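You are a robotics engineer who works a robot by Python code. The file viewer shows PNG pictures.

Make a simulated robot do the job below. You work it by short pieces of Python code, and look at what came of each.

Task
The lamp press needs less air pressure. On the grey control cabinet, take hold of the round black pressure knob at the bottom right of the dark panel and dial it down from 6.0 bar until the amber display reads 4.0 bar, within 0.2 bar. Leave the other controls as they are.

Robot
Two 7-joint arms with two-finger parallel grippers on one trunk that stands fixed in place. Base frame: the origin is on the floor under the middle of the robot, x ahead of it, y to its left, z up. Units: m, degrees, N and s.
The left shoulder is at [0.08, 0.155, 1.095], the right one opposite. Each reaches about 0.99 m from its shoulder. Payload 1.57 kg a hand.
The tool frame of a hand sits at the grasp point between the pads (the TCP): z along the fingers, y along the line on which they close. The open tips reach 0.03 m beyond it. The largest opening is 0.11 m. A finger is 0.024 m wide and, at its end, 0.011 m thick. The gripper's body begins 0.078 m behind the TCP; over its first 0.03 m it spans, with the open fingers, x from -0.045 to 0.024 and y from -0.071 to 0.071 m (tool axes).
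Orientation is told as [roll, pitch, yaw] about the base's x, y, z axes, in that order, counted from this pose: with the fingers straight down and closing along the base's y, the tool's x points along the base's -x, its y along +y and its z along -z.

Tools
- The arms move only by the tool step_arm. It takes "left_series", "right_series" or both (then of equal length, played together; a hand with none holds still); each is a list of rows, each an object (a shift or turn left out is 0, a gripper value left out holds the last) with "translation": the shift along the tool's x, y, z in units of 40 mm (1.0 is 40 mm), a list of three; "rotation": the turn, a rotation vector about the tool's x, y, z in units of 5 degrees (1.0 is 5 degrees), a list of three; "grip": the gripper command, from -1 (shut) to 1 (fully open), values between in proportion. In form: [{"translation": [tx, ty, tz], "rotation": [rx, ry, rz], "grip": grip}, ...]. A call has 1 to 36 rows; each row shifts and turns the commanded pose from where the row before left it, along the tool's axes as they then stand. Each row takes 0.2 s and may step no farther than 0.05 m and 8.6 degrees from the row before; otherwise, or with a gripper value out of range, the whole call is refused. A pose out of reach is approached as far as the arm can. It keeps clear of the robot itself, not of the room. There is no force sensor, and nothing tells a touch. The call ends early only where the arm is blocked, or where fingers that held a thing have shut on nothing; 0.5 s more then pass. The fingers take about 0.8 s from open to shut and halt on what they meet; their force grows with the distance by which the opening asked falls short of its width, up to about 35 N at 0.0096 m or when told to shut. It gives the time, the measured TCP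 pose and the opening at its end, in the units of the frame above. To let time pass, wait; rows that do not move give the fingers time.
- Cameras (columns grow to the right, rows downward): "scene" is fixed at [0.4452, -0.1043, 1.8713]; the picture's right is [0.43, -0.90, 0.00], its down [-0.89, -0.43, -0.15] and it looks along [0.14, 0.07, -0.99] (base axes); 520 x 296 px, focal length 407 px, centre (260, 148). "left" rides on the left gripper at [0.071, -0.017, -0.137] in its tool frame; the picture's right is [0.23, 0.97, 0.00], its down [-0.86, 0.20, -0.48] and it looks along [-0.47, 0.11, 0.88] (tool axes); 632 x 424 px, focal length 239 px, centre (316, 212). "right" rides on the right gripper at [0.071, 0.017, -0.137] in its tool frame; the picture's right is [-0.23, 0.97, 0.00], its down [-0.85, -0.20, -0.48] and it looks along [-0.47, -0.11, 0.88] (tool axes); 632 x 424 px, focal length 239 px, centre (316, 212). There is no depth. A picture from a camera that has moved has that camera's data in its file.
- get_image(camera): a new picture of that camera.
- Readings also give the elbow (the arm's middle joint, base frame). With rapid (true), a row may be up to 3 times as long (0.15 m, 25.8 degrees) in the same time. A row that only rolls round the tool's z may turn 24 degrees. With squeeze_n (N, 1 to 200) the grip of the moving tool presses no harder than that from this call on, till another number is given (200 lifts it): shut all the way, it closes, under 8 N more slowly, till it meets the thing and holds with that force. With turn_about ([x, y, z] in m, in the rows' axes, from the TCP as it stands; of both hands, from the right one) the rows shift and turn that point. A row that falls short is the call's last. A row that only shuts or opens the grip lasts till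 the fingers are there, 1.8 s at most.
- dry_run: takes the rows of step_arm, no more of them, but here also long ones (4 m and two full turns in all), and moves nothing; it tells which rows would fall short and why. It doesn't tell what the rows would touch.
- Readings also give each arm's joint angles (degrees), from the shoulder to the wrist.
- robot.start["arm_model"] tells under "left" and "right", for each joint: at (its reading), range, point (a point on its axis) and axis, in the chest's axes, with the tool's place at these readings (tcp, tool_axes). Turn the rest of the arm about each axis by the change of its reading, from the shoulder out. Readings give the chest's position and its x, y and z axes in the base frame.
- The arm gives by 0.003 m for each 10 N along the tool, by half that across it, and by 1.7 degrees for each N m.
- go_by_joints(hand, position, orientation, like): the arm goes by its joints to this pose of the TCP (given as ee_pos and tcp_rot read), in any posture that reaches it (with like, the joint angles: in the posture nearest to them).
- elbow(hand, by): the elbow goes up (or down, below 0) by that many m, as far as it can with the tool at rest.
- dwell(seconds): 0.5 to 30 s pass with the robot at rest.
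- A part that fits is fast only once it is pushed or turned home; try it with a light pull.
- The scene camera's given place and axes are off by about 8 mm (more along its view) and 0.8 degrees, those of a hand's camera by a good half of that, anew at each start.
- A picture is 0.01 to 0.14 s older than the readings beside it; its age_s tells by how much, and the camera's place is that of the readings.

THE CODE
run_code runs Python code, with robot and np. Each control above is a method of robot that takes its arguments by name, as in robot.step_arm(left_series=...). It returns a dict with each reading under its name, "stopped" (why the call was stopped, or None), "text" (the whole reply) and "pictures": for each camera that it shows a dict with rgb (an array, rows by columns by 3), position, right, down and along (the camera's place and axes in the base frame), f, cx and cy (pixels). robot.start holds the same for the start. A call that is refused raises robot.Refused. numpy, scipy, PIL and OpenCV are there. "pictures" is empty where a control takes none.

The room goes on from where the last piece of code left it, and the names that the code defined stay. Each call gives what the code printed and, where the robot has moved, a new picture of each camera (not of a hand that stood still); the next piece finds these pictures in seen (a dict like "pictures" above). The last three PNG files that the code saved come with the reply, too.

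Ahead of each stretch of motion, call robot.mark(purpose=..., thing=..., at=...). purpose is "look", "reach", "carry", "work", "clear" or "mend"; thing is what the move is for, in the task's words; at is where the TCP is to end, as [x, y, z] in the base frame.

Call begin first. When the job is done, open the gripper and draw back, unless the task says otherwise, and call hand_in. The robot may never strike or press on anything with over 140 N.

Request:
begin()

```text
The code runs in /workdir/runs/start0.
clock: 0.0
left_ee_pos: [0.5976, 0.175, 1.2214]
left_tcp_rot: [0.1, 0.0, 0.0]
left_finger_gap: 0.11
left_joint angles: [-4.3, 19.0, 0.1, 75.4, -9.2, 86.3, 5.0]
left_elbow: [0.2446, 0.2018, 1.4517]
right_ee_pos: [0.4434, -0.2579, 1.2759]
right_tcp_rot: [0.0, 0.1, -0.1]
right_finger_gap: 0.11
right_joint angles: [5.1, -3.5, -0.1, 93.0, -9.1, 89.6, -5.2]
right_elbow: [0.0934, -0.2198, 1.4832]
chest position: [0.0826, -0.0003, 1.0956]
chest axes: [[1.0, -0.0002, -0.0027], [0.0002, 1.0, 0.0002], [0.0027, -0.0002, 1.0]]
at 0 s; pictures: scene, right, left
```

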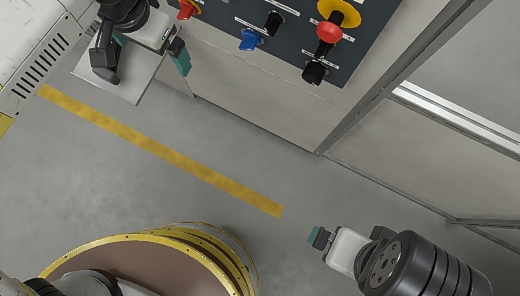

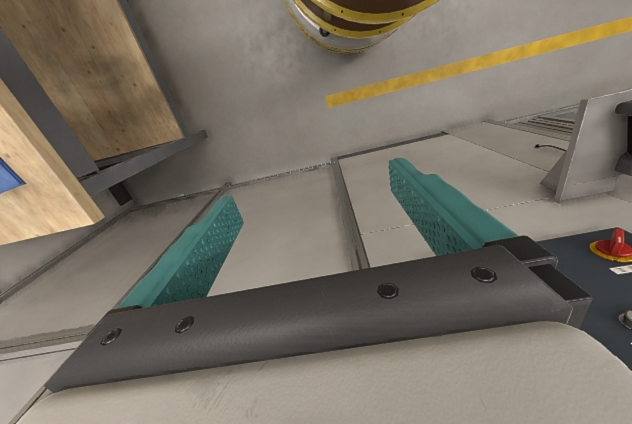

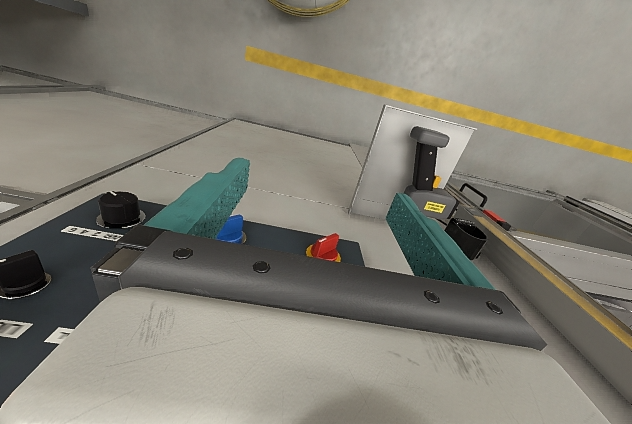

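```python
from PIL import Image
import json
S=robot.start
print(S.keys())
for k,p in S['pictures'].items():
    print(k,{a:(np.round(b,4).tolist() if a!='rgb' else b.shape) for a,b in p.items()})
print(S['arm_model'])
def crop(p,box,scale,name):
    im=Image.fromarray(p['rgb']).crop(box)
    im=im.resize((im.width*scale,im.height*scale),Image.BICUBIC); im.save(name)
crop(S['pictures']['scene'],(160,0,420,140),5,'a.png')
crop(S['pictures']['left'],(0,150,220,370),5,'b.png')
crop(S['pictures']['right'],(480,80,632,424),3,'c.png')
```

```text
dict_keys(['stopped', 'text', 'clock', 'left_ee_pos', 'left_tcp_rot', 'left_finger_gap', 'left_joint angles', 'left_elbow', 'right_ee_pos', 'right_tcp_rot', 'right_finger_gap', 'right_joint angles', 'right_elbow', 'chest position', 'chest axes', 'pictures', 'arm_model'])
scene {'position': [0.4452, -0.1043, 1.8713], 'right': [0.4327, -0.9016, 0.0], 'down': [-0.8912, -0.4277, -0.151], 'along': [0.1361, 0.0653, -0.9885], 'f': 406.6, 'cx': 260.0, 'cy': 148.0, 'age_s': 0.085, 'rgb': (296, 520, 3)}
right {'position': [0.3733, -0.2392, 1.4126], 'right': [0.228, 0.9737, 0.0006], 'down': [0.8552, -0.2006, 0.4778], 'along': [0.4654, -0.1084, -0.8785], 'f': 238.7, 'cx': 316.0, 'cy': 212.0, 'age_s': 0.084, 'rgb': (424, 632, 3)}
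left {'position': [0.525, 0.1573, 1.359], 'right': [-0.2278, 0.9737, 0.0002], 'down': [0.8562, 0.2002, 0.4763], 'along': [0.4637, 0.1087, -0.8793], 'f': 238.7, 'cx': 316.0, 'cy': 212.0, 'age_s': 0.109, 'rgb': (424, 632, 3)}
{'left': {'at': [-4.3, 19.01, 0.1, 75.39, -9.2, 86.25, 5.02], 'range': [[-129.0, 129.0], [-84.0, 118.0], [-147.0, 147.0], [2.0, 147.0], [-164.0, 164.0], [-115.0, 115.0], [-172.0, 172.0]], 'point': [[-0.0026, 0.1313, -0.1478], [-0.003, 0.1552, 0.0003], [0.0349, 0.1701, 0.1107], [0.1598, 0.2001, 0.3564], [0.2733, 0.1963, 0.3876], [0.5084, 0.1755, 0.3732], [0.5087, 0.1755, 0.3032]], 'axis': [[-0.0027, 0.1595, 0.9872], [0.0753, 0.9844, -0.1588], [-0.3222, -0.1267, -0.9381], [0.077, 0.9842, -0.1594], [-0.9943, 0.0877, 0.0608], [0.0878, 0.9961, 0.0002], [-0.0046, 0.0002, 1.0]], 'slides': [False, False, False, False, False, False, False], 'tcp': [0.5095, 0.1755, 0.1302], 'tool_axes': [[-1.0, 0.0003, -0.0046], [0.0003, 1.0, -0.0002], [0.0046, -0.0002, -1.0]]}, 'right': {'at': [5.1, -3.55, -0.08, 93.05, -9.13, 89.58, -5.18], 'range': [[-129.0, 129.0], [-84.0, 118.0], [-147.0, 147.0], [2.0, 147.0], [-164.0, 164.0], [-115.0, 115.0], [-172.0, 172.0]], 'point': [[-0.0026, -0.1309, -0.1477], [-0.003, -0.1548, 0.0004], [-0.0105, -0.1729, 0.1164], [0.0101, -0.2188, 0.389], [0.1205, -0.235, 0.4267], [0.356, -0.2564, 0.426], [0.3563, -0.2564, 0.356]], 'axis': [[0.0027, 0.1592, -0.9872], [0.0885, 0.9833, 0.1588], [-0.0643, -0.1534, 0.9861], [0.0898, 0.9832, 0.1588], [0.9959, -0.0905, -0.003], [0.0905, 0.9959, 0.0002], [0.0044, -0.0002, -1.0]], 'slides': [False, False, False, False, False, False, False], 'tcp': [0.3571, -0.2564, 0.183], 'tool_axes': [[-1.0, 0.0002, -0.0044], [0.0002, 1.0, -0.0002], [0.0044, -0.0002, -1.0]]}}
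at 0 s; pictures: a.png, b.png, c.png
```

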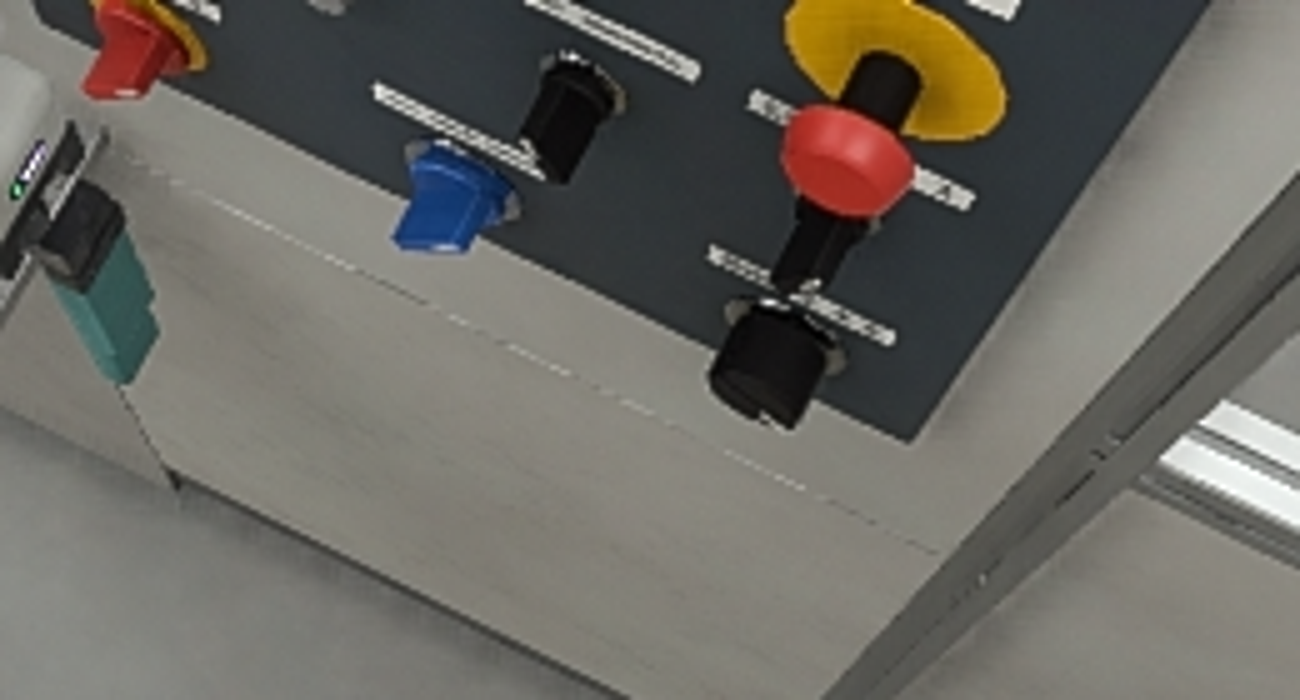

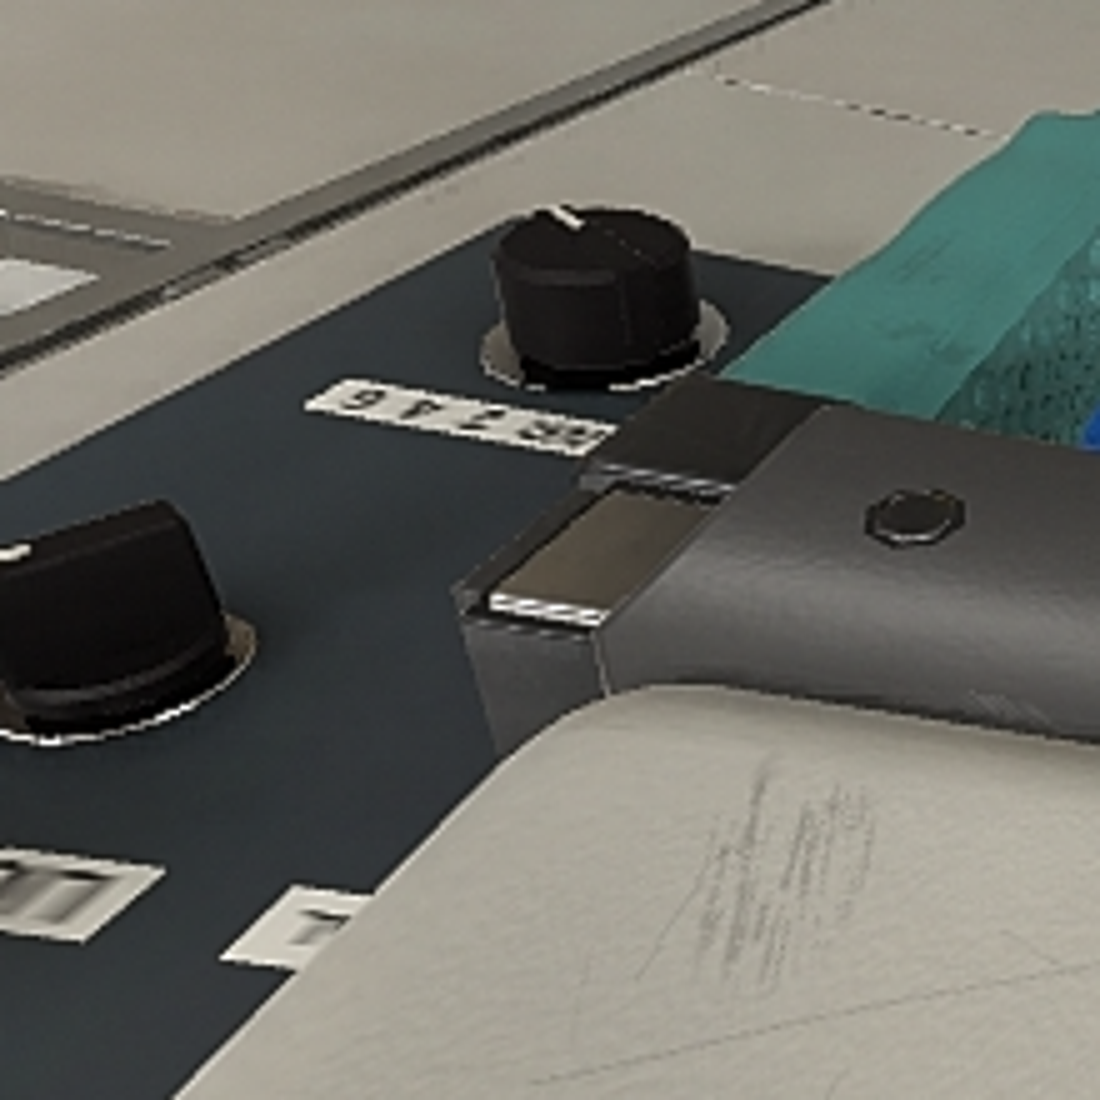

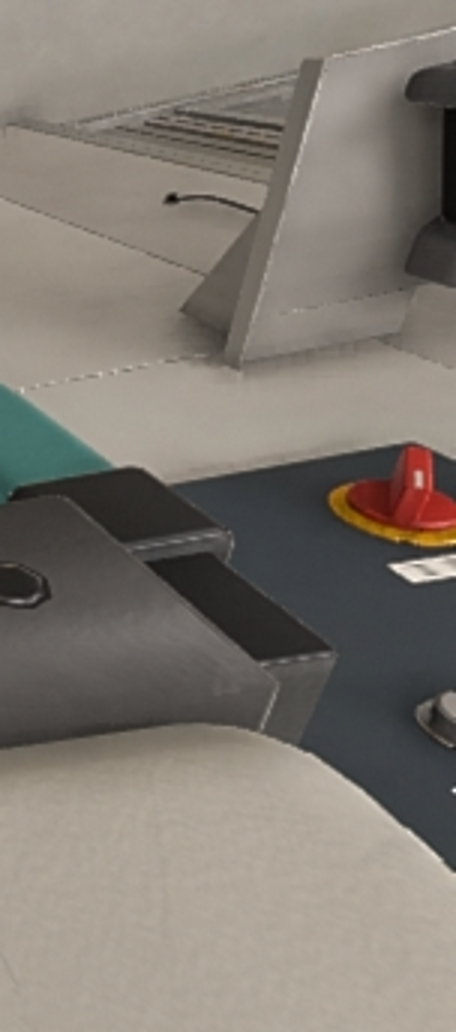

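```python
def ray(p,u,v):
    d=np.array(p['along'])+np.array(p['right'])*(u-p['cx'])/p['f']+np.array(p['down'])*(v-p['cy'])/p['f']
    return np.array(p['position']),d/np.linalg.norm(d)
def tri(*rs):
    A=np.zeros((3,3));b=np.zeros(3)
    for o,d in rs:
        M=np.eye(3)-np.outer(d,d);A+=M;b+=M@o
    x=np.linalg.solve(A,b)
    return x,[float(np.linalg.norm(np.cross(x-o,d))) for o,d in rs]
def proj(p,x):
    d=np.array(x)-np.array(p['position']);z=d@np.array(p['along'])
    return np.array([p['cx']+p['f']*(d@np.array(p['right']))/z,p['cy']+p['f']*(d@np.array(p['down']))/z])
P=S['pictures'];sc,L,Rr=P['scene'],P['left'],P['right']
print('knob face',tri(ray(sc,310.6,79.4),ray(L,118.4,199)))
print('pointer',tri(ray(sc,313,83.4),ray(L,112.5,193)))
print('knob base',tri(ray(sc,317,67.5),ray(L,121,219)))
print('label right end',tri(ray(sc,338.5,67.5),ray(L,65,228.5)))
print('red sw',tri(ray(sc,185,18.6),ray(L,322,239),ray(Rr,619.3,240)))
print('cab floor corner R',tri(ray(sc,316,153),ray(L,236,119),ray(Rr,337,159)))
print('cab floor corner L',tri(ray(sc,195,96),ray(L,350,146),ray(Rr,443,133)))
print('yellow end',tri(ray(sc,281,212),ray(L,246,52),ray(Rr,326,101)))
crop(P['left'],(200,90,520,300),4,'a.png')
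crop(P['scene'],(0,0,520,296),3,'b.png')
```

```text
knob face (array([ 0.73315745, -0.08346509,  1.05098217]), [0.001930149249902041, 0.0019301492499018721])
pointer (array([ 0.7273549 , -0.09177997,  1.04886648]), [0.0027218676982395337, 0.0027218676982393043])
knob base (array([ 0.76419363, -0.08411164,  1.05214106]), [8.234281634683134e-05, 8.234281634707903e-05])
label right end (array([ 0.76485487, -0.12435207,  1.09441107]), [0.001355229120622668, 0.0013552291206223351])
red sw (array([0.7260059 , 0.21139345, 1.07260508]), [0.008467018931432464, 0.0070898386612648695, 0.004407706167400315])
cab floor corner R (array([ 0.78601926, -0.21446318,  0.0323347 ]), [0.009144708447362435, 0.004899438958440641, 0.0060315268246216676])
cab floor corner L (array([ 0.7935857 ,  0.41600621, -0.01878558]), [0.006797269526954334, 0.004609529104580705, 0.0023652995147665627])
yellow end (array([ 0.47619569, -0.20128829, -0.02903871]), [0.0065590142647548285, 0.0021186851645872925, 0.004599886349538023])
at 0 s; pictures: a.png, b.png
```

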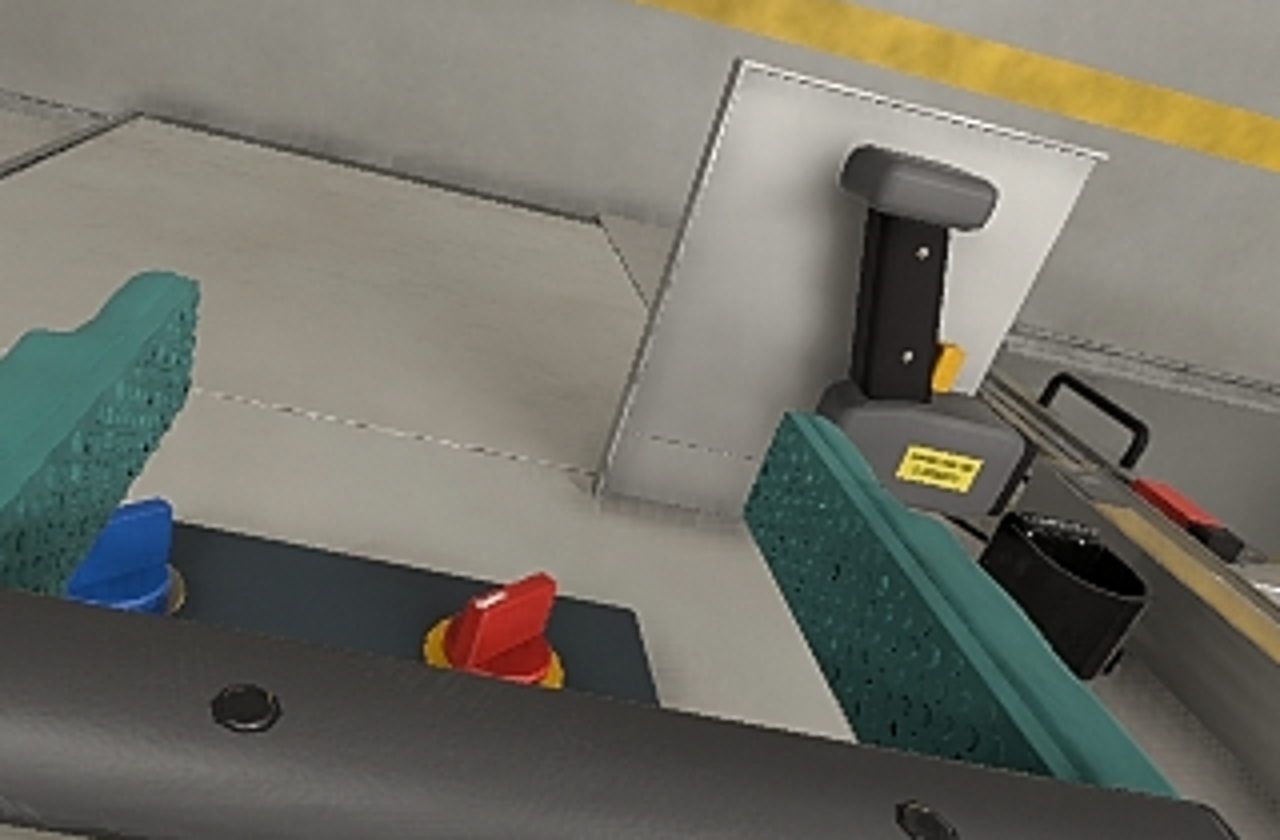

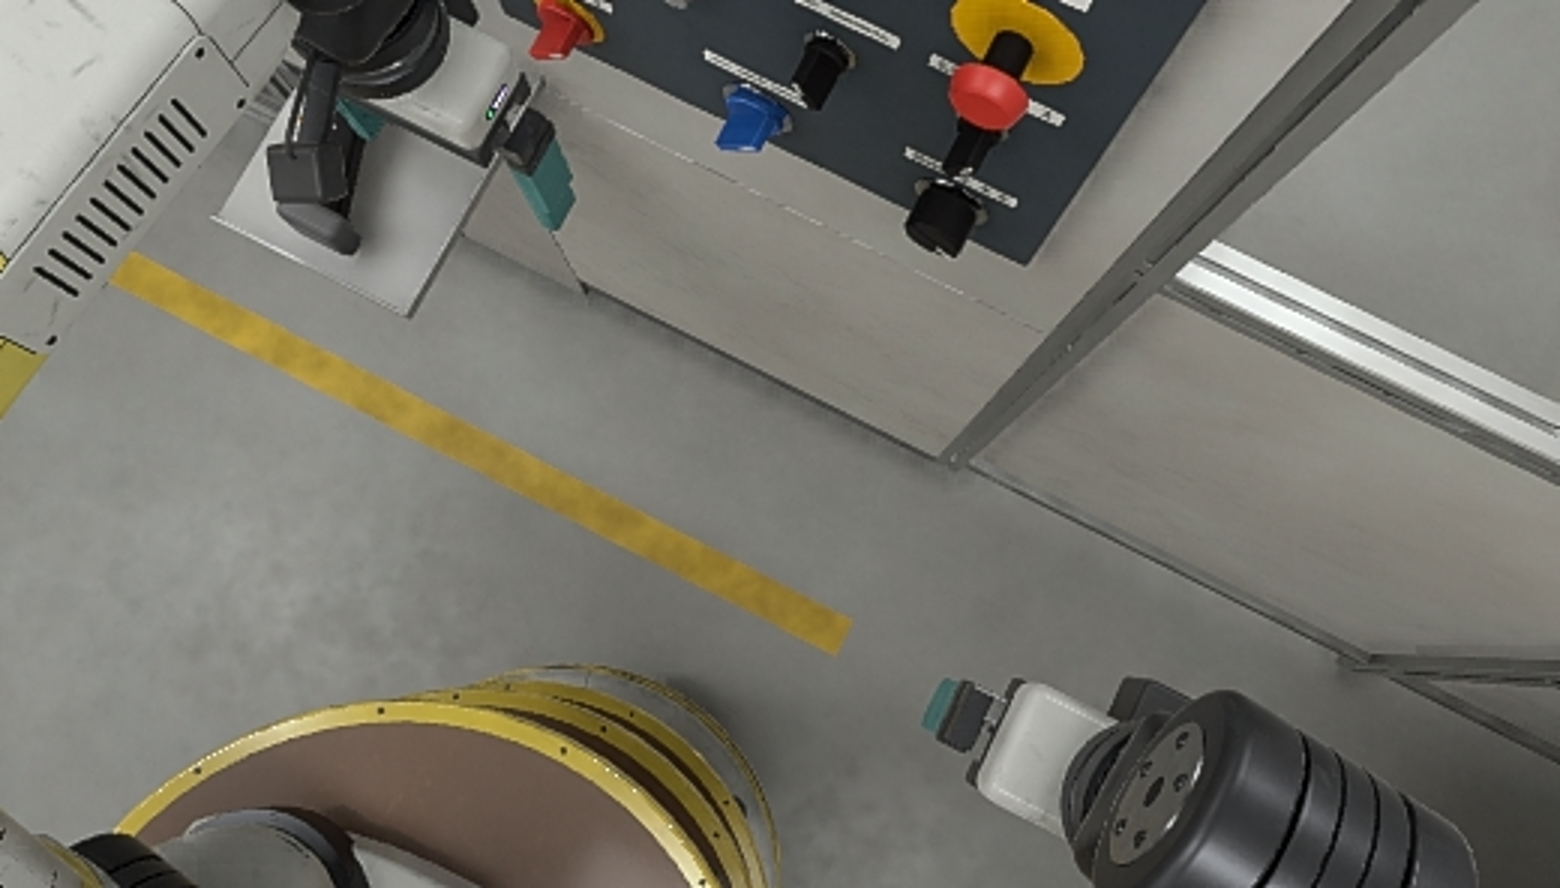

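```python
import cv2
from scipy.spatial.transform import Rotation as Ro, Slerp
R0=np.diag([-1.,1,-1])
def Rof(rpy): return Ro.from_euler('xyz',rpy,degrees=True).as_matrix()@R0
def rect(p,x=0.765,y0=0.36,y1=-0.24,z0=1.56,z1=0.94,res=0.0008,img=None):
    ys=np.arange(y0,y1,-res);zs=np.arange(z0,z1,-res)
    Y,Z=np.meshgrid(ys,zs);D=np.stack([np.full_like(Y,x),Y,Z],-1)-np.array(p['position'])
    z=D@np.array(p['along']);z=np.where(z>1e-3,z,1e-6)
    u=p['cx']+p['f']*(D@np.array(p['right']))/z-0.5;v=p['cy']+p['f']*(D@np.array(p['down']))/z-0.5
    return cv2.remap(p['rgb'] if img is None else img,np.clip(u,-9,9999).astype('f4'),np.clip(v,-9,9999).astype('f4'),cv2.INTER_CUBIC)
Image.fromarray(np.hstack([rect(sc),rect(L)])).save('a.png')
CAM={}
for h in('left','right'):
    R=Rof(S[h+'_tcp_rot']);p=P[h]
    CAM[h]={k:R.T@(np.array(p[k])-(np.array(S[h+'_ee_pos']) if k=='position' else 0)) for k in('position','right','down','along')}
def camat(h,pos,R):
    c={k:R@v for k,v in CAM[h].items()};c['position']=c['position']+pos;c.update(f=238.7,cx=316,cy=212);return c
MR=np.full((424,632,3),255,'u1');ML=MR.copy()
cv2.fillPoly(MR,[np.array([(10,424),(45,388),(108,312),(190,225),(230,194),(244,222),(207,295),(445,258),(390,190),(390,157),(440,175),(520,237),(590,297),(583,328),(632,372),(632,424)])],(60,60,60))
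cv2.fillPoly(ML,[np.array([(0,424),(0,405),(100,300),(92,268),(145,225),(207,172),(250,158),(247,190),(215,238),(415,277),(386,220),(398,192),(430,218),(492,287),(548,348),(620,424)])],(60,60,60))
def view(h,pos,R):
    im=rect(camat(h,np.array(pos),R),img=MR if h=='right' else ML,res=0.0016)
    b=rect(sc,res=0.0016);return (0.5*im+0.5*b).astype('u1')
def roll(R,a): return R@Ro.from_euler('z',a,degrees=True).as_matrix()
ims=[view('right',(0.56,-0.19,1.22),Rof([0,-80,0])),view('right',(0.56,-0.19,1.22),Rof([0,-90,0])),view('right',(0.56,-0.19,1.22),roll(Rof([0,-90,0]),30)),view('right',(0.56,-0.19,1.22),roll(Rof([0,-85,0]),45))]
Image.fromarray(np.hstack(ims)).save('b.png')
def rows(p0,Ra,ps,Rs,grips=None):
    out=[];p=np.array(p0,float);R=Ra
    for i,(q,Q) in enumerate(zip(ps,Rs)):
        r={'translation':(R.T@(np.array(q)-p)/0.04).tolist(),'rotation':(Ro.from_matrix(R.T@Q).as_rotvec(degrees=True)/5).tolist()}
        if grips is not None and grips[i] is not None:r['grip']=float(grips[i])
        out.append(r);p=np.array(q);R=Q
    return out
def line(p0,Ra,p1,Rb,n,ease=True):
    t=np.arange(1,n+1)/n
    if ease:
        w=np.minimum(1,np.minimum(np.arange(1,n+1),np.arange(n,0,-1))/2.5);t=np.cumsum(w)/w.sum()
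    t=np.clip(t,0,1)
    sl=Slerp([0,1],Ro.from_matrix([Ra,Rb]))
    return [np.array(p0)+(np.array(p1)-np.array(p0))*s for s in t],list(sl(t).as_matrix())
pR=np.array(S['right_ee_pos']);RR=Rof(S['right_tcp_rot'])
pL=np.array(S['left_ee_pos']);RL=Rof(S['left_tcp_rot'])
RF=Rof([0,-90,0])
r=robot.dry_run(right_series=rows(pR,RR,[(0.56,-0.19,1.22),(0.66,-0.084,1.051),(0.735,-0.084,1.051),(0.735,-0.084,1.051)],[roll(Rof([0,-85,0]),30),roll(RF,40),roll(RF,40),roll(RF,-110)]))
print(r)
for uv in[(109.6,191.6),(115.6,194.4),(118.4,199),(99,200),(138,199)]:
    o,d=ray(L,*uv);print(o+d*(0.733-o[0])/d[0])
```

```text
{'stopped': None, 'text': 'right hand would fall short: row 1, 2 (row 1: joint 4 at its end (1 is at the shoulder); short by 0.006 m and 4.0 degrees; another posture of the arm reaches the last pose)', 'right hand would fall short': 'row 1, 2 (row 1: joint 4 at its end (1 is at the shoulder); short by 0.006 m and 4.0 degrees; another posture of the arm reaches the last pose)', 'pictures': {}}
[ 0.733      -0.10835589  1.03321839]
[ 0.733      -0.09699056  1.0375604 ]
[ 0.733      -0.08593716  1.04805242]
[ 0.733      -0.10331684  1.0596557 ]
[ 0.733      -0.06535548  1.03814879]
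at 0 s; pictures: scene, a.png, b.png
```

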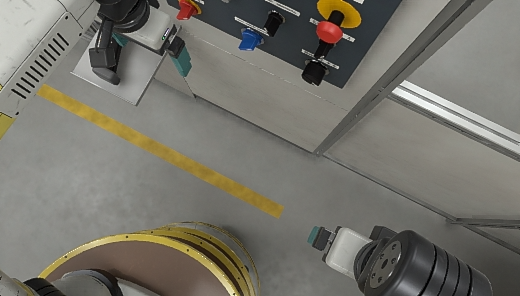

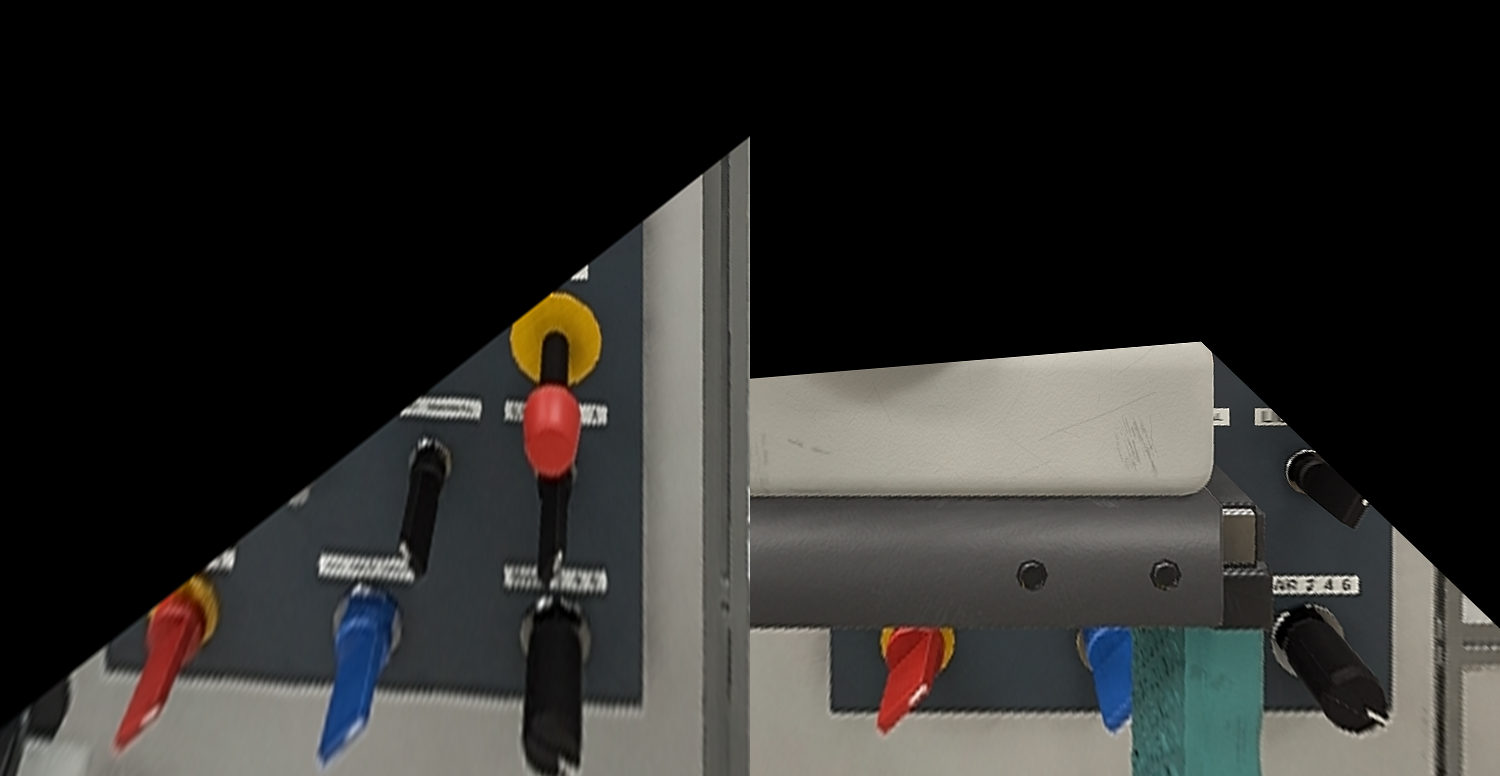

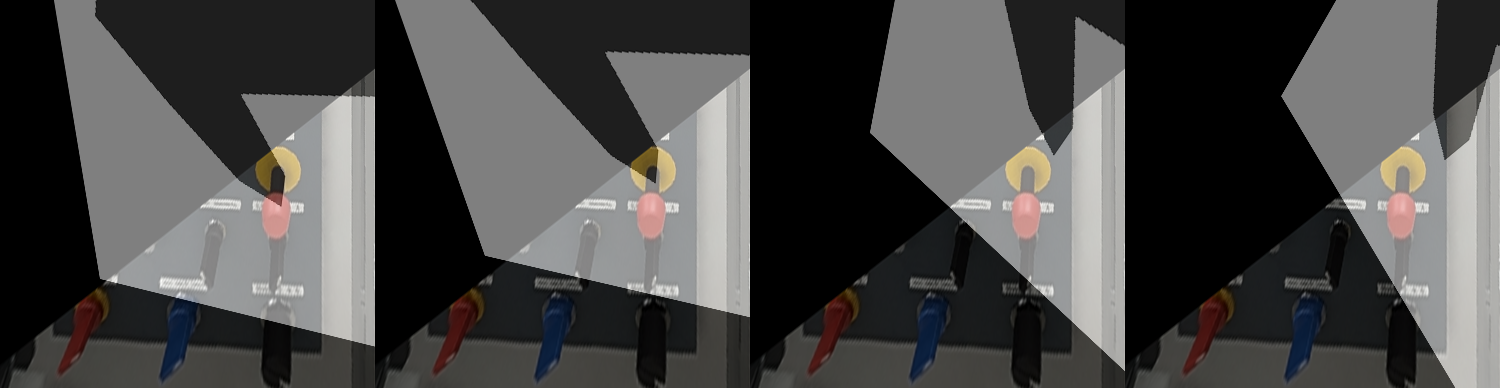

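```python
ims=[]
for pos,R in [((0.58,-0.17,1.20),roll(Rof([0,-80,0]),25)),((0.59,-0.16,1.19),roll(Rof([0,-80,10]),25)),((0.60,-0.15,1.17),roll(Rof([0,-85,10]),25)),((0.58,-0.17,1.20),roll(Rof([0,-75,15]),25))]:
    ims.append(view('right',pos,R))
    r=robot.dry_run(right_series=rows(pR,RR,[pos,(0.675,-0.084,1.051),(0.735,-0.084,1.051),(0.735,-0.084,1.051)],[R,roll(RF,45),roll(RF,45),roll(RF,-125)]))
    print(r['text'])
Image.fromarray(np.hstack(ims)).save('b.png')
for a in(60,90):
    r=robot.dry_run(right_series=rows(pR,RR,[(0.675,-0.084,1.051),(0.735,-0.084,1.051),(0.735,-0.084,1.051),(0.735,-0.084,1.051)],[roll(RF,a),roll(RF,a),roll(RF,-45),roll(RF,-140)]))
    print(r['text'])
```

```text
every row is in reach
every row is in reach
every row is in reach
every row is in reach
every row is in reach
right hand would fall short: row 1, 2, 3, 4 (row 1: joint 1, 2 at its end (1 is at the shoulder); short by 0.006 m and 2.0 degrees; another posture of the arm reaches the last pose)
at 0 s; pictures: scene, b.png
```

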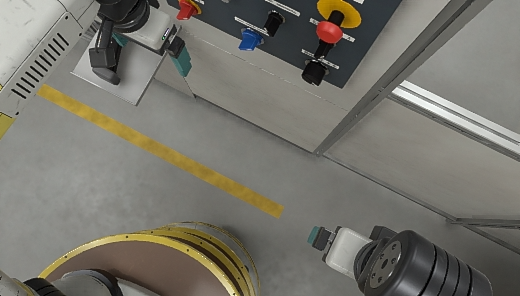

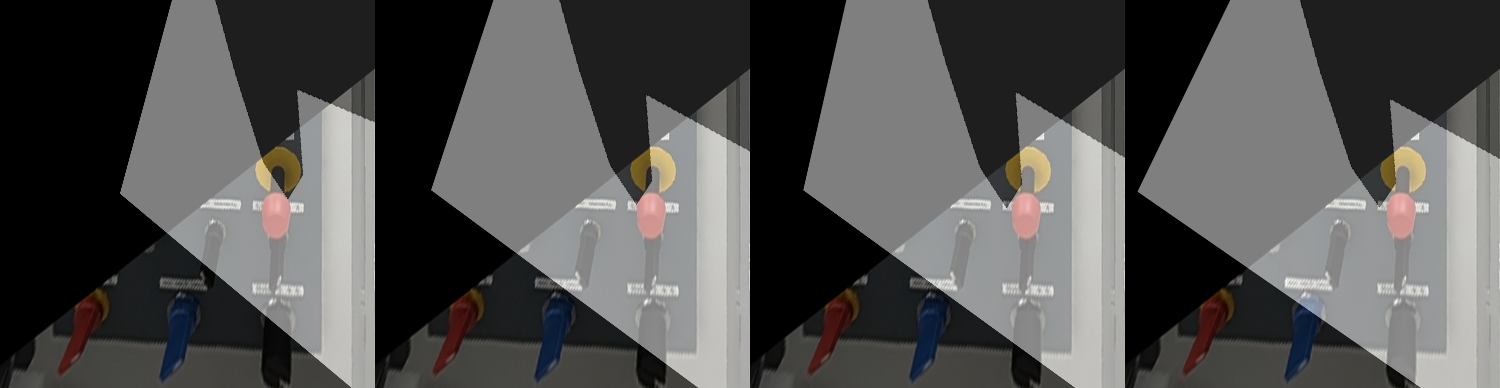

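```python
p1=np.array([0.58,-0.17,1.19]);R1=roll(Rof([0,-75,10]),20)
ps,Rs=line(pR,RR,p1,R1,12)
rw=rows(pR,RR,ps,Rs)
print(max(np.linalg.norm(x['rotation'])*5 for x in rw))
d=robot.dry_run(right_series=rw);print(d['text'])
if 'every row' in d['text']:
    robot.mark(purpose='reach',thing='round black pressure knob',at=[0.735,-0.084,1.051])
    r=robot.step_arm(right_series=rw);print(r['text'])
    pR,RR=p1,R1
    A=robot.get_image(camera='right')['pictures']['right']
    Image.fromarray(rect(A)).save('a.png')
```

```text
7.274153424764763
every row is in reach
clock: 3.9
left_ee_pos: [0.5975, 0.175, 1.2219]
left_tcp_rot: [0.1, 0.1, 0.0]
left_finger_gap: 0.11
left_joint angles: [-4.3, 19.1, 0.1, 75.2, -9.2, 86.4, 5.0]
left_elbow: [0.2434, 0.1989, 1.449]
right_ee_pos: [0.5785, -0.1672, 1.1908]
right_tcp_rot: [52.1, -65.1, -44.7]
right_finger_gap: 0.11
right_joint angles: [-77.4, -23.6, -70.2, 142.6, 14.4, -30.3, -22.9]
right_elbow: [0.0837, -0.3602, 1.4322]
right joints allow a turn about the tool's z of: [270.0, -190.0]
chest position: [0.0824, -0.0005, 1.0956]
chest axes: [[1.0, 0.0001, -0.0026], [-0.0001, 1.0, 0.0004], [0.0026, -0.0004, 1.0]]
at 4 s; pictures: scene, right, a.png
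```

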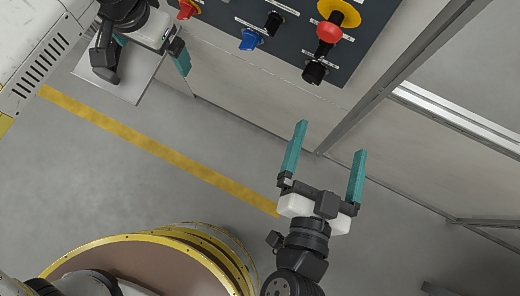

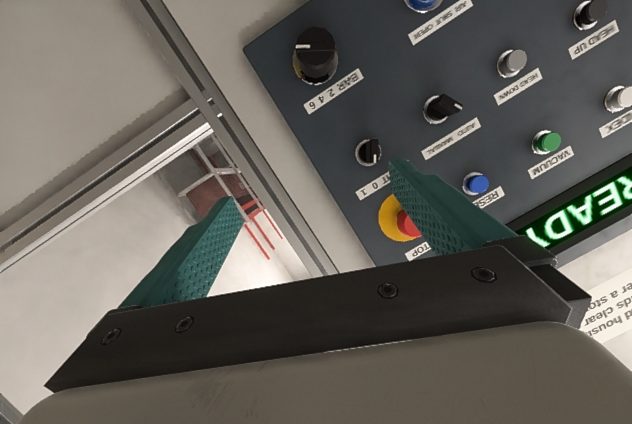

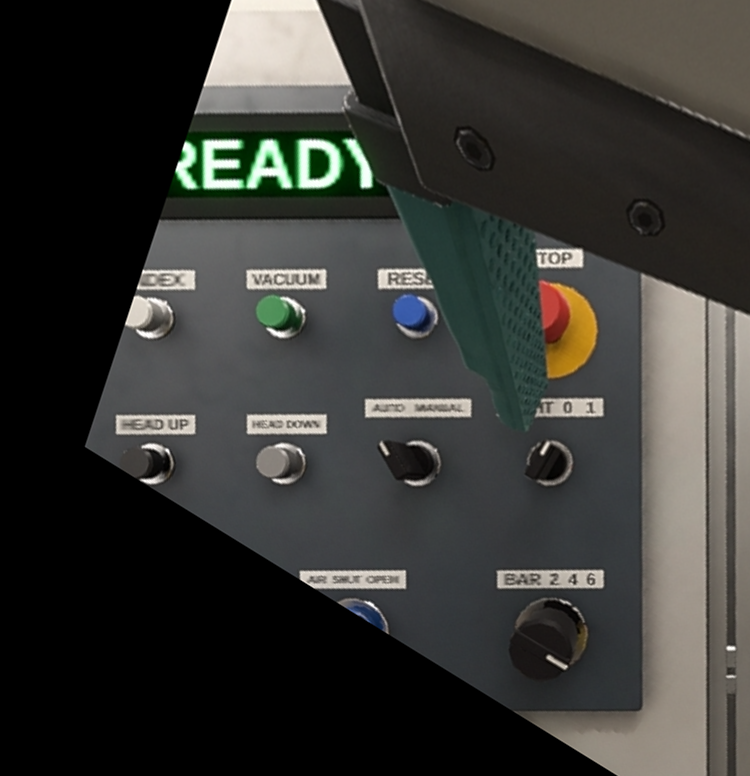

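```python
crop(A,(275,10,365,100),10,'a.png')
freeL=(ML[...,0]>200).astype('u1');freeL[:1]=0;freeL[-1:]=0;freeL[:,:1]=0;freeL[:,-1:]=0
DL=cv2.distanceTransform(freeL,cv2.DIST_L2,5)
T=np.array([(0.755,y,z) for y in np.linspace(-0.15,0.04,6) for z in(1.395,1.43,1.465)])
def marg(pos,R):
    c=camat('left',pos,R);D=T-c['position'];z=D@c['along']
    if (z<0.02).any():return -1
    u=316+238.7*(D@c['right'])/z;v=212+238.7*(D@c['down'])/z
    if (u<0).any() or (u>631).any() or (v<0).any() or (v>423).any():return -1
    return DL[v.astype(int),u.astype(int)].min()
rng=np.random.default_rng(0);res=[]
for i in range(60000):
    rv=rng.uniform(-90,90,3);dp=rng.uniform([-0.06,-0.03,-0.02],[0.02,0.05,0.12])
    R=Ro.from_rotvec(rv,degrees=True).as_matrix()@RL
    m=marg(pL+dp,R)
    if m>8:res.append((np.linalg.norm(rv)+150*np.linalg.norm(dp),m,rv,dp,R))
res.sort(key=lambda x:x[0])
for x in res[:15]:print(round(x[0]),round(float(x[1])),x[2].round(),x[3].round(3),'wrist',(pL+x[3]-0.243*x[4][:,2]).round(2))
```

```text
64 16 [-49.  -9.  17.] [-0.012  0.023  0.074] wrist [0.52 0.37 1.45]
65 20 [-48. -31.  10.] [0.001 0.039 0.02 ] wrist [0.47 0.37 1.37]
65 12 [-50. -32.  11.] [-0.017  0.023 -0.017] wrist [0.45 0.36 1.33]
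66 15 [-49. -14.  15.] [0.004 0.022 0.085] wrist [0.53 0.37 1.46]
67 11 [-47. -29.  17.] [-0.004  0.007  0.059] wrist [0.46 0.33 1.42]
67 25 [-52. -12.  16.] [-0.022  0.04   0.061] wrist [0.51 0.4  1.43]
69 20 [-53.  -5.  16.] [0.018 0.047 0.076] wrist [0.57 0.41 1.44]
70 20 [-51. -17.  23.] [-0.059  0.015  0.044] wrist [0.44 0.36 1.41]
71 13 [-52. -35.  23.] [-0.02   0.019  0.011] wrist [0.42 0.34 1.35]
71 13 [-59.  -3.  19.] [-0.013  0.016  0.056] wrist [0.54 0.39 1.4 ]
71 37 [-62. -16.  14.] [0.009 0.033 0.022] wrist [0.53 0.41 1.35]
72 11 [-59.   2.  12.] [-0.012  0.036  0.07 ] wrist [0.57 0.42 1.42]
72 26 [-54. -19.  25.] [-0.003 -0.017  0.059] wrist [0.48 0.33 1.41]
72 16 [-52. -12.  27.] [-0.022 -0.024  0.076] wrist [0.49 0.32 1.44]
72 20 [-46. -23.  18.] [-0.018  0.049  0.106] wrist [0.47 0.38 1.48]
at 4 s; pictures: a.png
```

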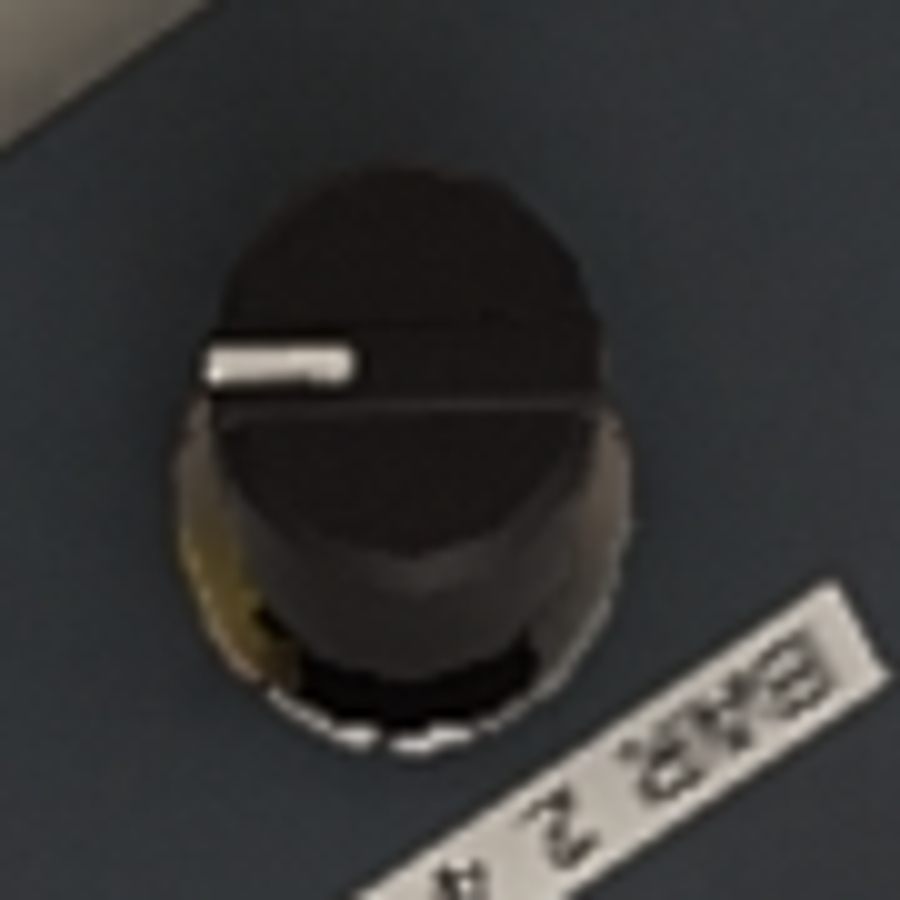

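```python
print('face',tri(ray(A,315.5,46.3),ray(L,118.4,199.3)),tri(ray(A,315.5,46.3),ray(L,118.4,199.3),ray(sc,310.6,79.4)))
print('base',tri(ray(A,315.4,61.7),ray(L,121,218.3)),tri(ray(A,315.4,61.7),ray(L,121,218.3),ray(sc,317,67.5)))
print('ptr in',tri(ray(A,310.3,46.4),ray(L,115.8,194.6)))
pL1=pL+np.array([-0.005,0.005,0.06]);RL1=Ro.from_rotvec([-51,-31,15],degrees=True).as_matrix()@RL
print(marg(pL1,RL1))
ps,Rs=line(pL,RL,pL1,RL1,10)
rw=rows(pL,RL,ps,Rs)
d=robot.dry_run(left_series=rw);print(d['text'])
if 'every row' in d['text'] and marg(pL1,RL1)>8:
    robot.mark(purpose='look',thing='amber display',at=pL1.tolist())
    r=robot.step_arm(left_series=rw);print(r['text'])
    pL,RL=pL1,RL1
    B=robot.get_image(camera='left')['pictures']['left']
    Image.fromarray(rect(B)).save('a.png')
```

```text
face (array([ 0.72906441, -0.08073642,  1.05333356]), [0.0010146421507745437, 0.001014642150774372]) (array([ 0.73217601, -0.08171539,  1.05222995]), [0.002443709819914866, 0.0017888431656957807, 0.002578294583490917])
base (array([ 0.76080207, -0.08171956,  1.05522695]), [0.00019718283601057688, 0.00019718283601064034]) (array([ 0.76231035, -0.0827745 ,  1.05453428]), [0.001293034221178191, 0.0009473875869860847, 0.0016504639162331193])
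ptr in (array([ 0.72456883, -0.08614002,  1.05109216]), [6.991130598574392e-05, 6.991130598543911e-05])
0.0
every row is in reach
at 4 s; pictures: scene
```

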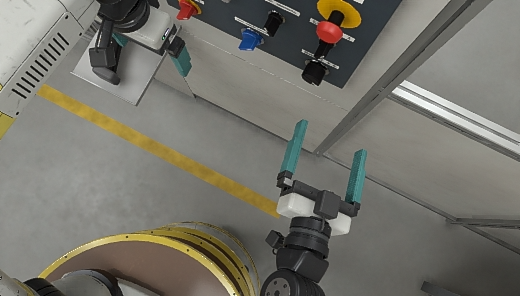

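```python
ims=[]
for rv,dp in [((-51,-22,17),(-0.01,0.01,0.06)),((-53,-20,18),(-0.01,0.01,0.06)),((-55,-20,18),(-0.01,0.0,0.05)),((-52,-25,20),(-0.01,0.01,0.05))]:
    R=Ro.from_rotvec(rv,degrees=True).as_matrix()@RL;print(marg(pL+dp,R),(pL+dp-0.243*R[:,2]).round(2));ims.append(view('left',pL+dp,R))
Image.fromarray(np.hstack(ims)).save('b.png')
```

```text
10.984499 [0.48 0.35 1.42]
13.999998 [0.48 0.36 1.42]
11.199999 [0.48 0.35 1.4 ]
23.196896 [0.47 0.35 1.4 ]
at 4 s; pictures: b.png
```

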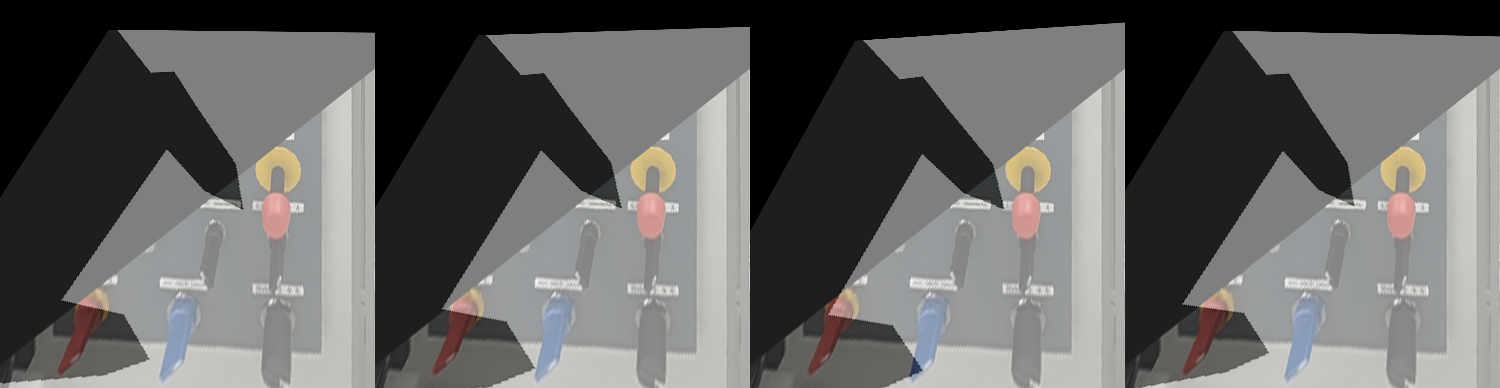

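```python
pL1=pL+np.array([-0.01,0.01,0.05]);RL1=Ro.from_rotvec([-52,-25,20],degrees=True).as_matrix()@RL
ps,Rs=line(pL,RL,pL1,RL1,10)
rw=rows(pL,RL,ps,Rs)
d=robot.dry_run(left_series=rw);print(d['text'])
if 'every row' in d['text']:
    robot.mark(purpose='look',thing='amber display',at=pL1.tolist())
    r=robot.step_arm(left_series=rw);print(r['text'])
    pL,RL=pL1,RL1
    B=robot.get_image(camera='left')['pictures']['left']
    Image.fromarray(rect(B)).save('a.png')
```

```text
every row is in reach
clock: 6.9
left_ee_pos: [0.5839, 0.1851, 1.273]
left_tcp_rot: [-56.3, -12.2, 28.4]
left_finger_gap: 0.11
left_joint angles: [17.7, 3.0, -2.8, 102.0, 52.7, 65.1, -20.9]
left_elbow: [0.137, 0.2341, 1.4766]
right_ee_pos: [0.5786, -0.1668, 1.1908]
right_tcp_rot: [52.0, -65.1, -44.6]
right_finger_gap: 0.11
right_joint angles: [-77.6, -23.6, -70.5, 142.5, 14.3, -30.3, -22.9]
right_elbow: [0.0837, -0.3602, 1.4322]
left joints allow a turn about the tool's z of: [150.0, -190.0]
chest position: [0.0821, 0.0003, 1.0933]
chest axes: [[1.0, 0.0, -0.0022], [0.0, 1.0, 0.0001], [0.0022, -0.0001, 1.0]]
at 7 s; pictures: scene, left, a.png
```

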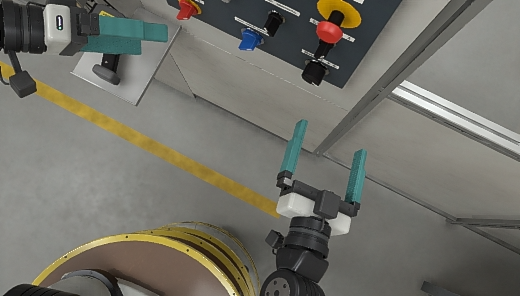

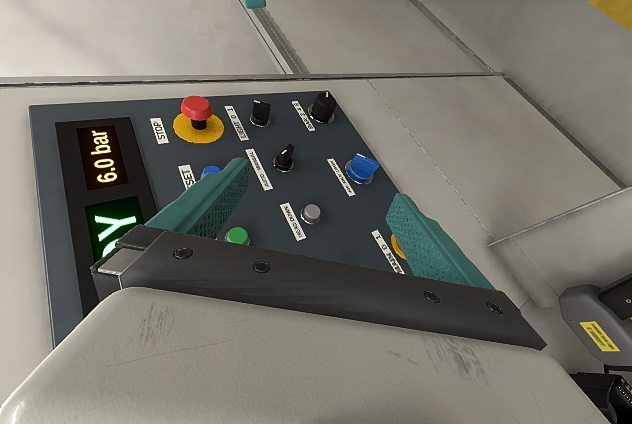

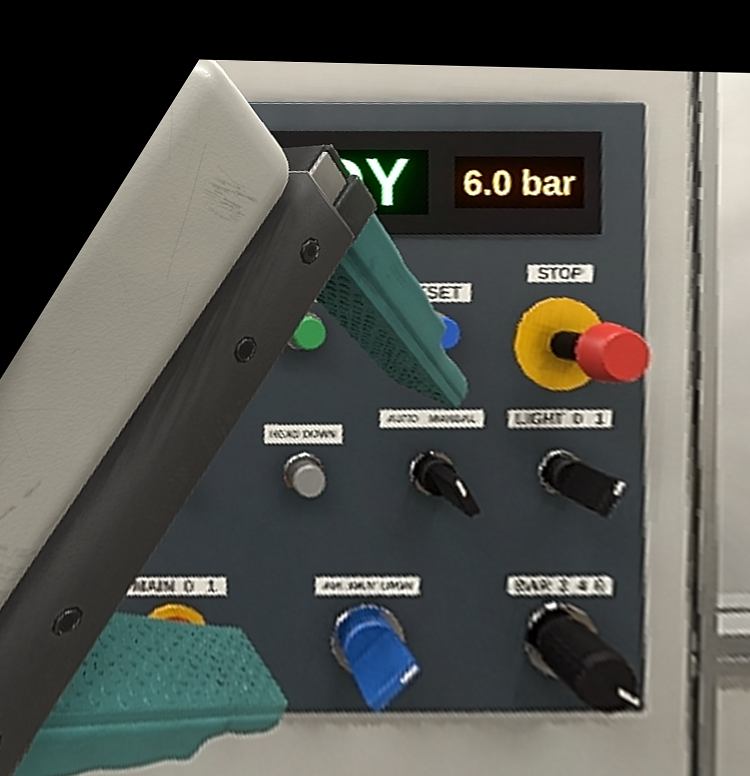

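```python
def rray(p,c,r_,x=0.765):
    q=np.array([x,0.36-c*0.0008,1.56-r_*0.0008]);o=np.array(p['position']);d=q-o;return o,d/np.linalg.norm(d)
def labc(p,c,r_,w):
    im=rect(p).astype(float).mean(2);sub=im[r_-16:r_+16,c-w:c+w];m=(sub>125).astype('u1')
    m=cv2.morphologyEx(m,cv2.MORPH_CLOSE,np.ones((5,5),'u1'));ys,xs=np.nonzero(m)
    rr=cv2.minAreaRect(np.stack([xs,ys],1).astype('f4'));return rr[0][0]+c-w,rr[0][1]+r_-16
pts=[]
for n,a,b,w in[('headdown',(286,424),(303,434),48),('auto',(418,408),(432,418),60),('bar',(550,579),(560,586),60),('air',(353,579),(367,586),60)]:
    ca,cb=labc(A,*a,w),labc(B,*b,w);x,e=tri(rray(A,*ca),rray(B,*cb));print(n,np.round(ca,1),np.round(cb,1),x.round(4),np.round(e,4));pts.append(x)
x,e=tri(rray(A,642,710),rray(B,647,712),rray(L,641,712));print(x,e)
pts=np.array(pts);print(np.linalg.lstsq(np.c_[pts[:,1:]-[-0.082,1.054],np.ones(4)],pts[:,0],rcond=None)[0])
# horizontal lines for yaw
def onz(p,u,v,z):
    o,d=ray(p,u,v);return o+d*(z-o[2])/d[2]
for nm,p,a,b,z in[('sc floor',sc,(195,95),(313,153),0),('L floor',L,(235,118.5),(350,145),0),('R floor',Rr,(337,158.5),(443,132),0),('sc panel',sc,(167,4.6),(342.4,88.6),0.99),('L panel',L,(140,200),(358,242),0.99),('sc yellow',sc,(45,85),(283,206),0)]:
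    q=onz(p,*b,z)-onz(p,*a,z);print(nm,np.degrees(np.arctan(-q[0]/q[1])),onz(p,*a,z).round(3),onz(p,*b,z).round(3))
crop(B,(290,75,360,145),12,'a.png')
```

```text
headdown [286.5 423.5] [303.  433.5] [0.7536 0.1216 1.2188] [0.0007 0.0007]
auto [418.  407.6] [431. 418.] [0.7555 0.0213 1.2307] [0.0015 0.0015]
bar [550.  578.5] [559.5 585. ] [ 0.7586 -0.0811  1.0979] [0.0006 0.0006]
air [352.5 579. ] [367. 585.] [0.7558 0.0714 1.0991] [0.0004 0.0004]
[ 0.76340791 -0.1532719   0.99255942] [0.0004027642939663556, 0.0016369695474529081, 0.0019352678620305633]
[-0.01910007 -0.00963032  0.75911025]
sc floor -0.9804011553002346 [0.799 0.408 0.   ] [ 0.788 -0.213  0.   ]
L floor 0.5382969060703673 [ 0.787 -0.225  0.   ] [0.781 0.414 0.   ]
R floor 1.190911252407189 [ 0.794 -0.207  0.   ] [0.782 0.41  0.   ]
sc panel -1.0699702579290131 [0.776 0.294 0.99 ] [ 0.768 -0.154  0.99 ]
L panel 0.17644765833058687 [ 0.765 -0.096  0.99 ] [0.764 0.295 0.99 ]
sc yellow -1.1776769107106613 [0.533 1.075 0.   ] [ 0.507 -0.191  0.   ]
at 7 s; pictures: a.png
```

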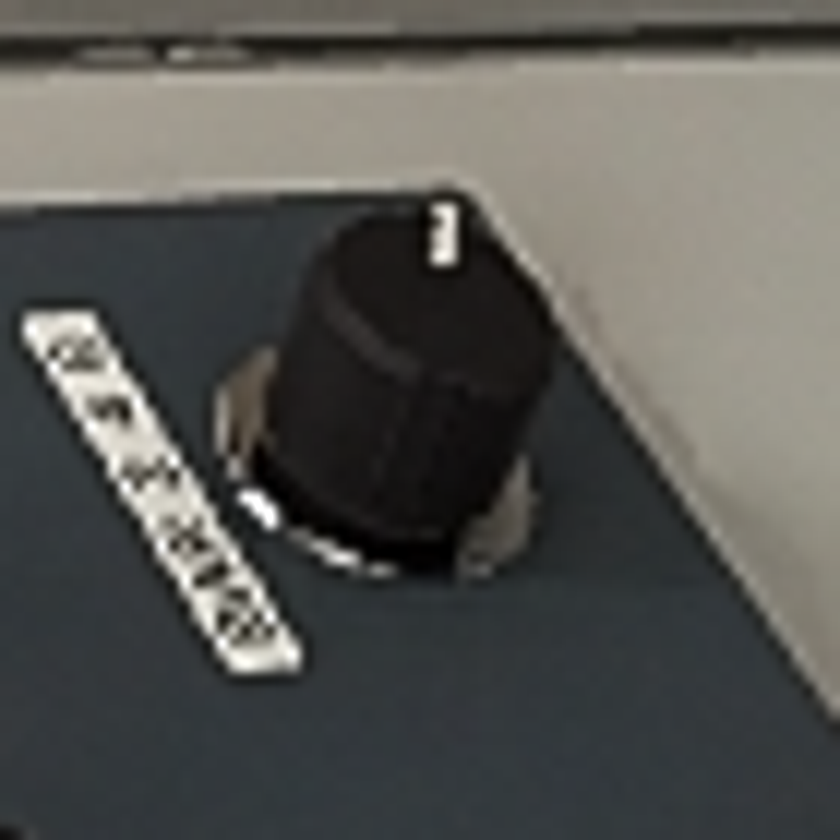

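```python
RG=roll(Rof([0,-90,0.4]),30)
p2=np.array([0.675,-0.0815,1.054])
ps,Rs=line(pR,RR,p2,RG,10)
g=np.linspace(1,0.3,11)[1:]
rw=rows(pR,RR,ps,Rs,g)
d=robot.dry_run(right_series=rw+rows(p2,RG,[(0.725,-0.081,1.054)]*2,[RG,roll(RG,-135)]));print(d['text'])
if 'every row' in d['text']:
    robot.mark(purpose='reach',thing='round black pressure knob',at=[0.722,-0.081,1.054])
    r=robot.step_arm(right_series=rw);print(r['text'])
    pR,RR=p2,RG
    C=robot.get_image(camera='right')['pictures']['right']
    B2=robot.get_image(camera='left')['pictures']['left']
    crop(C,(230,90,410,250),6,'a.png');crop(B2,(270,0,430,150),6,'b.png')
    print(Ro.from_matrix(RG.T@Rof(r['right_tcp_rot'])).as_rotvec(degrees=True))
```

```text
right hand would fall short: row 10, 11, 12 (row 10: joint 1, 2 at its end (1 is at the shoulder); short by 0.011 m and 1.0 degrees; another posture of the arm reaches the last pose)
at 7 s; pictures: scene
```

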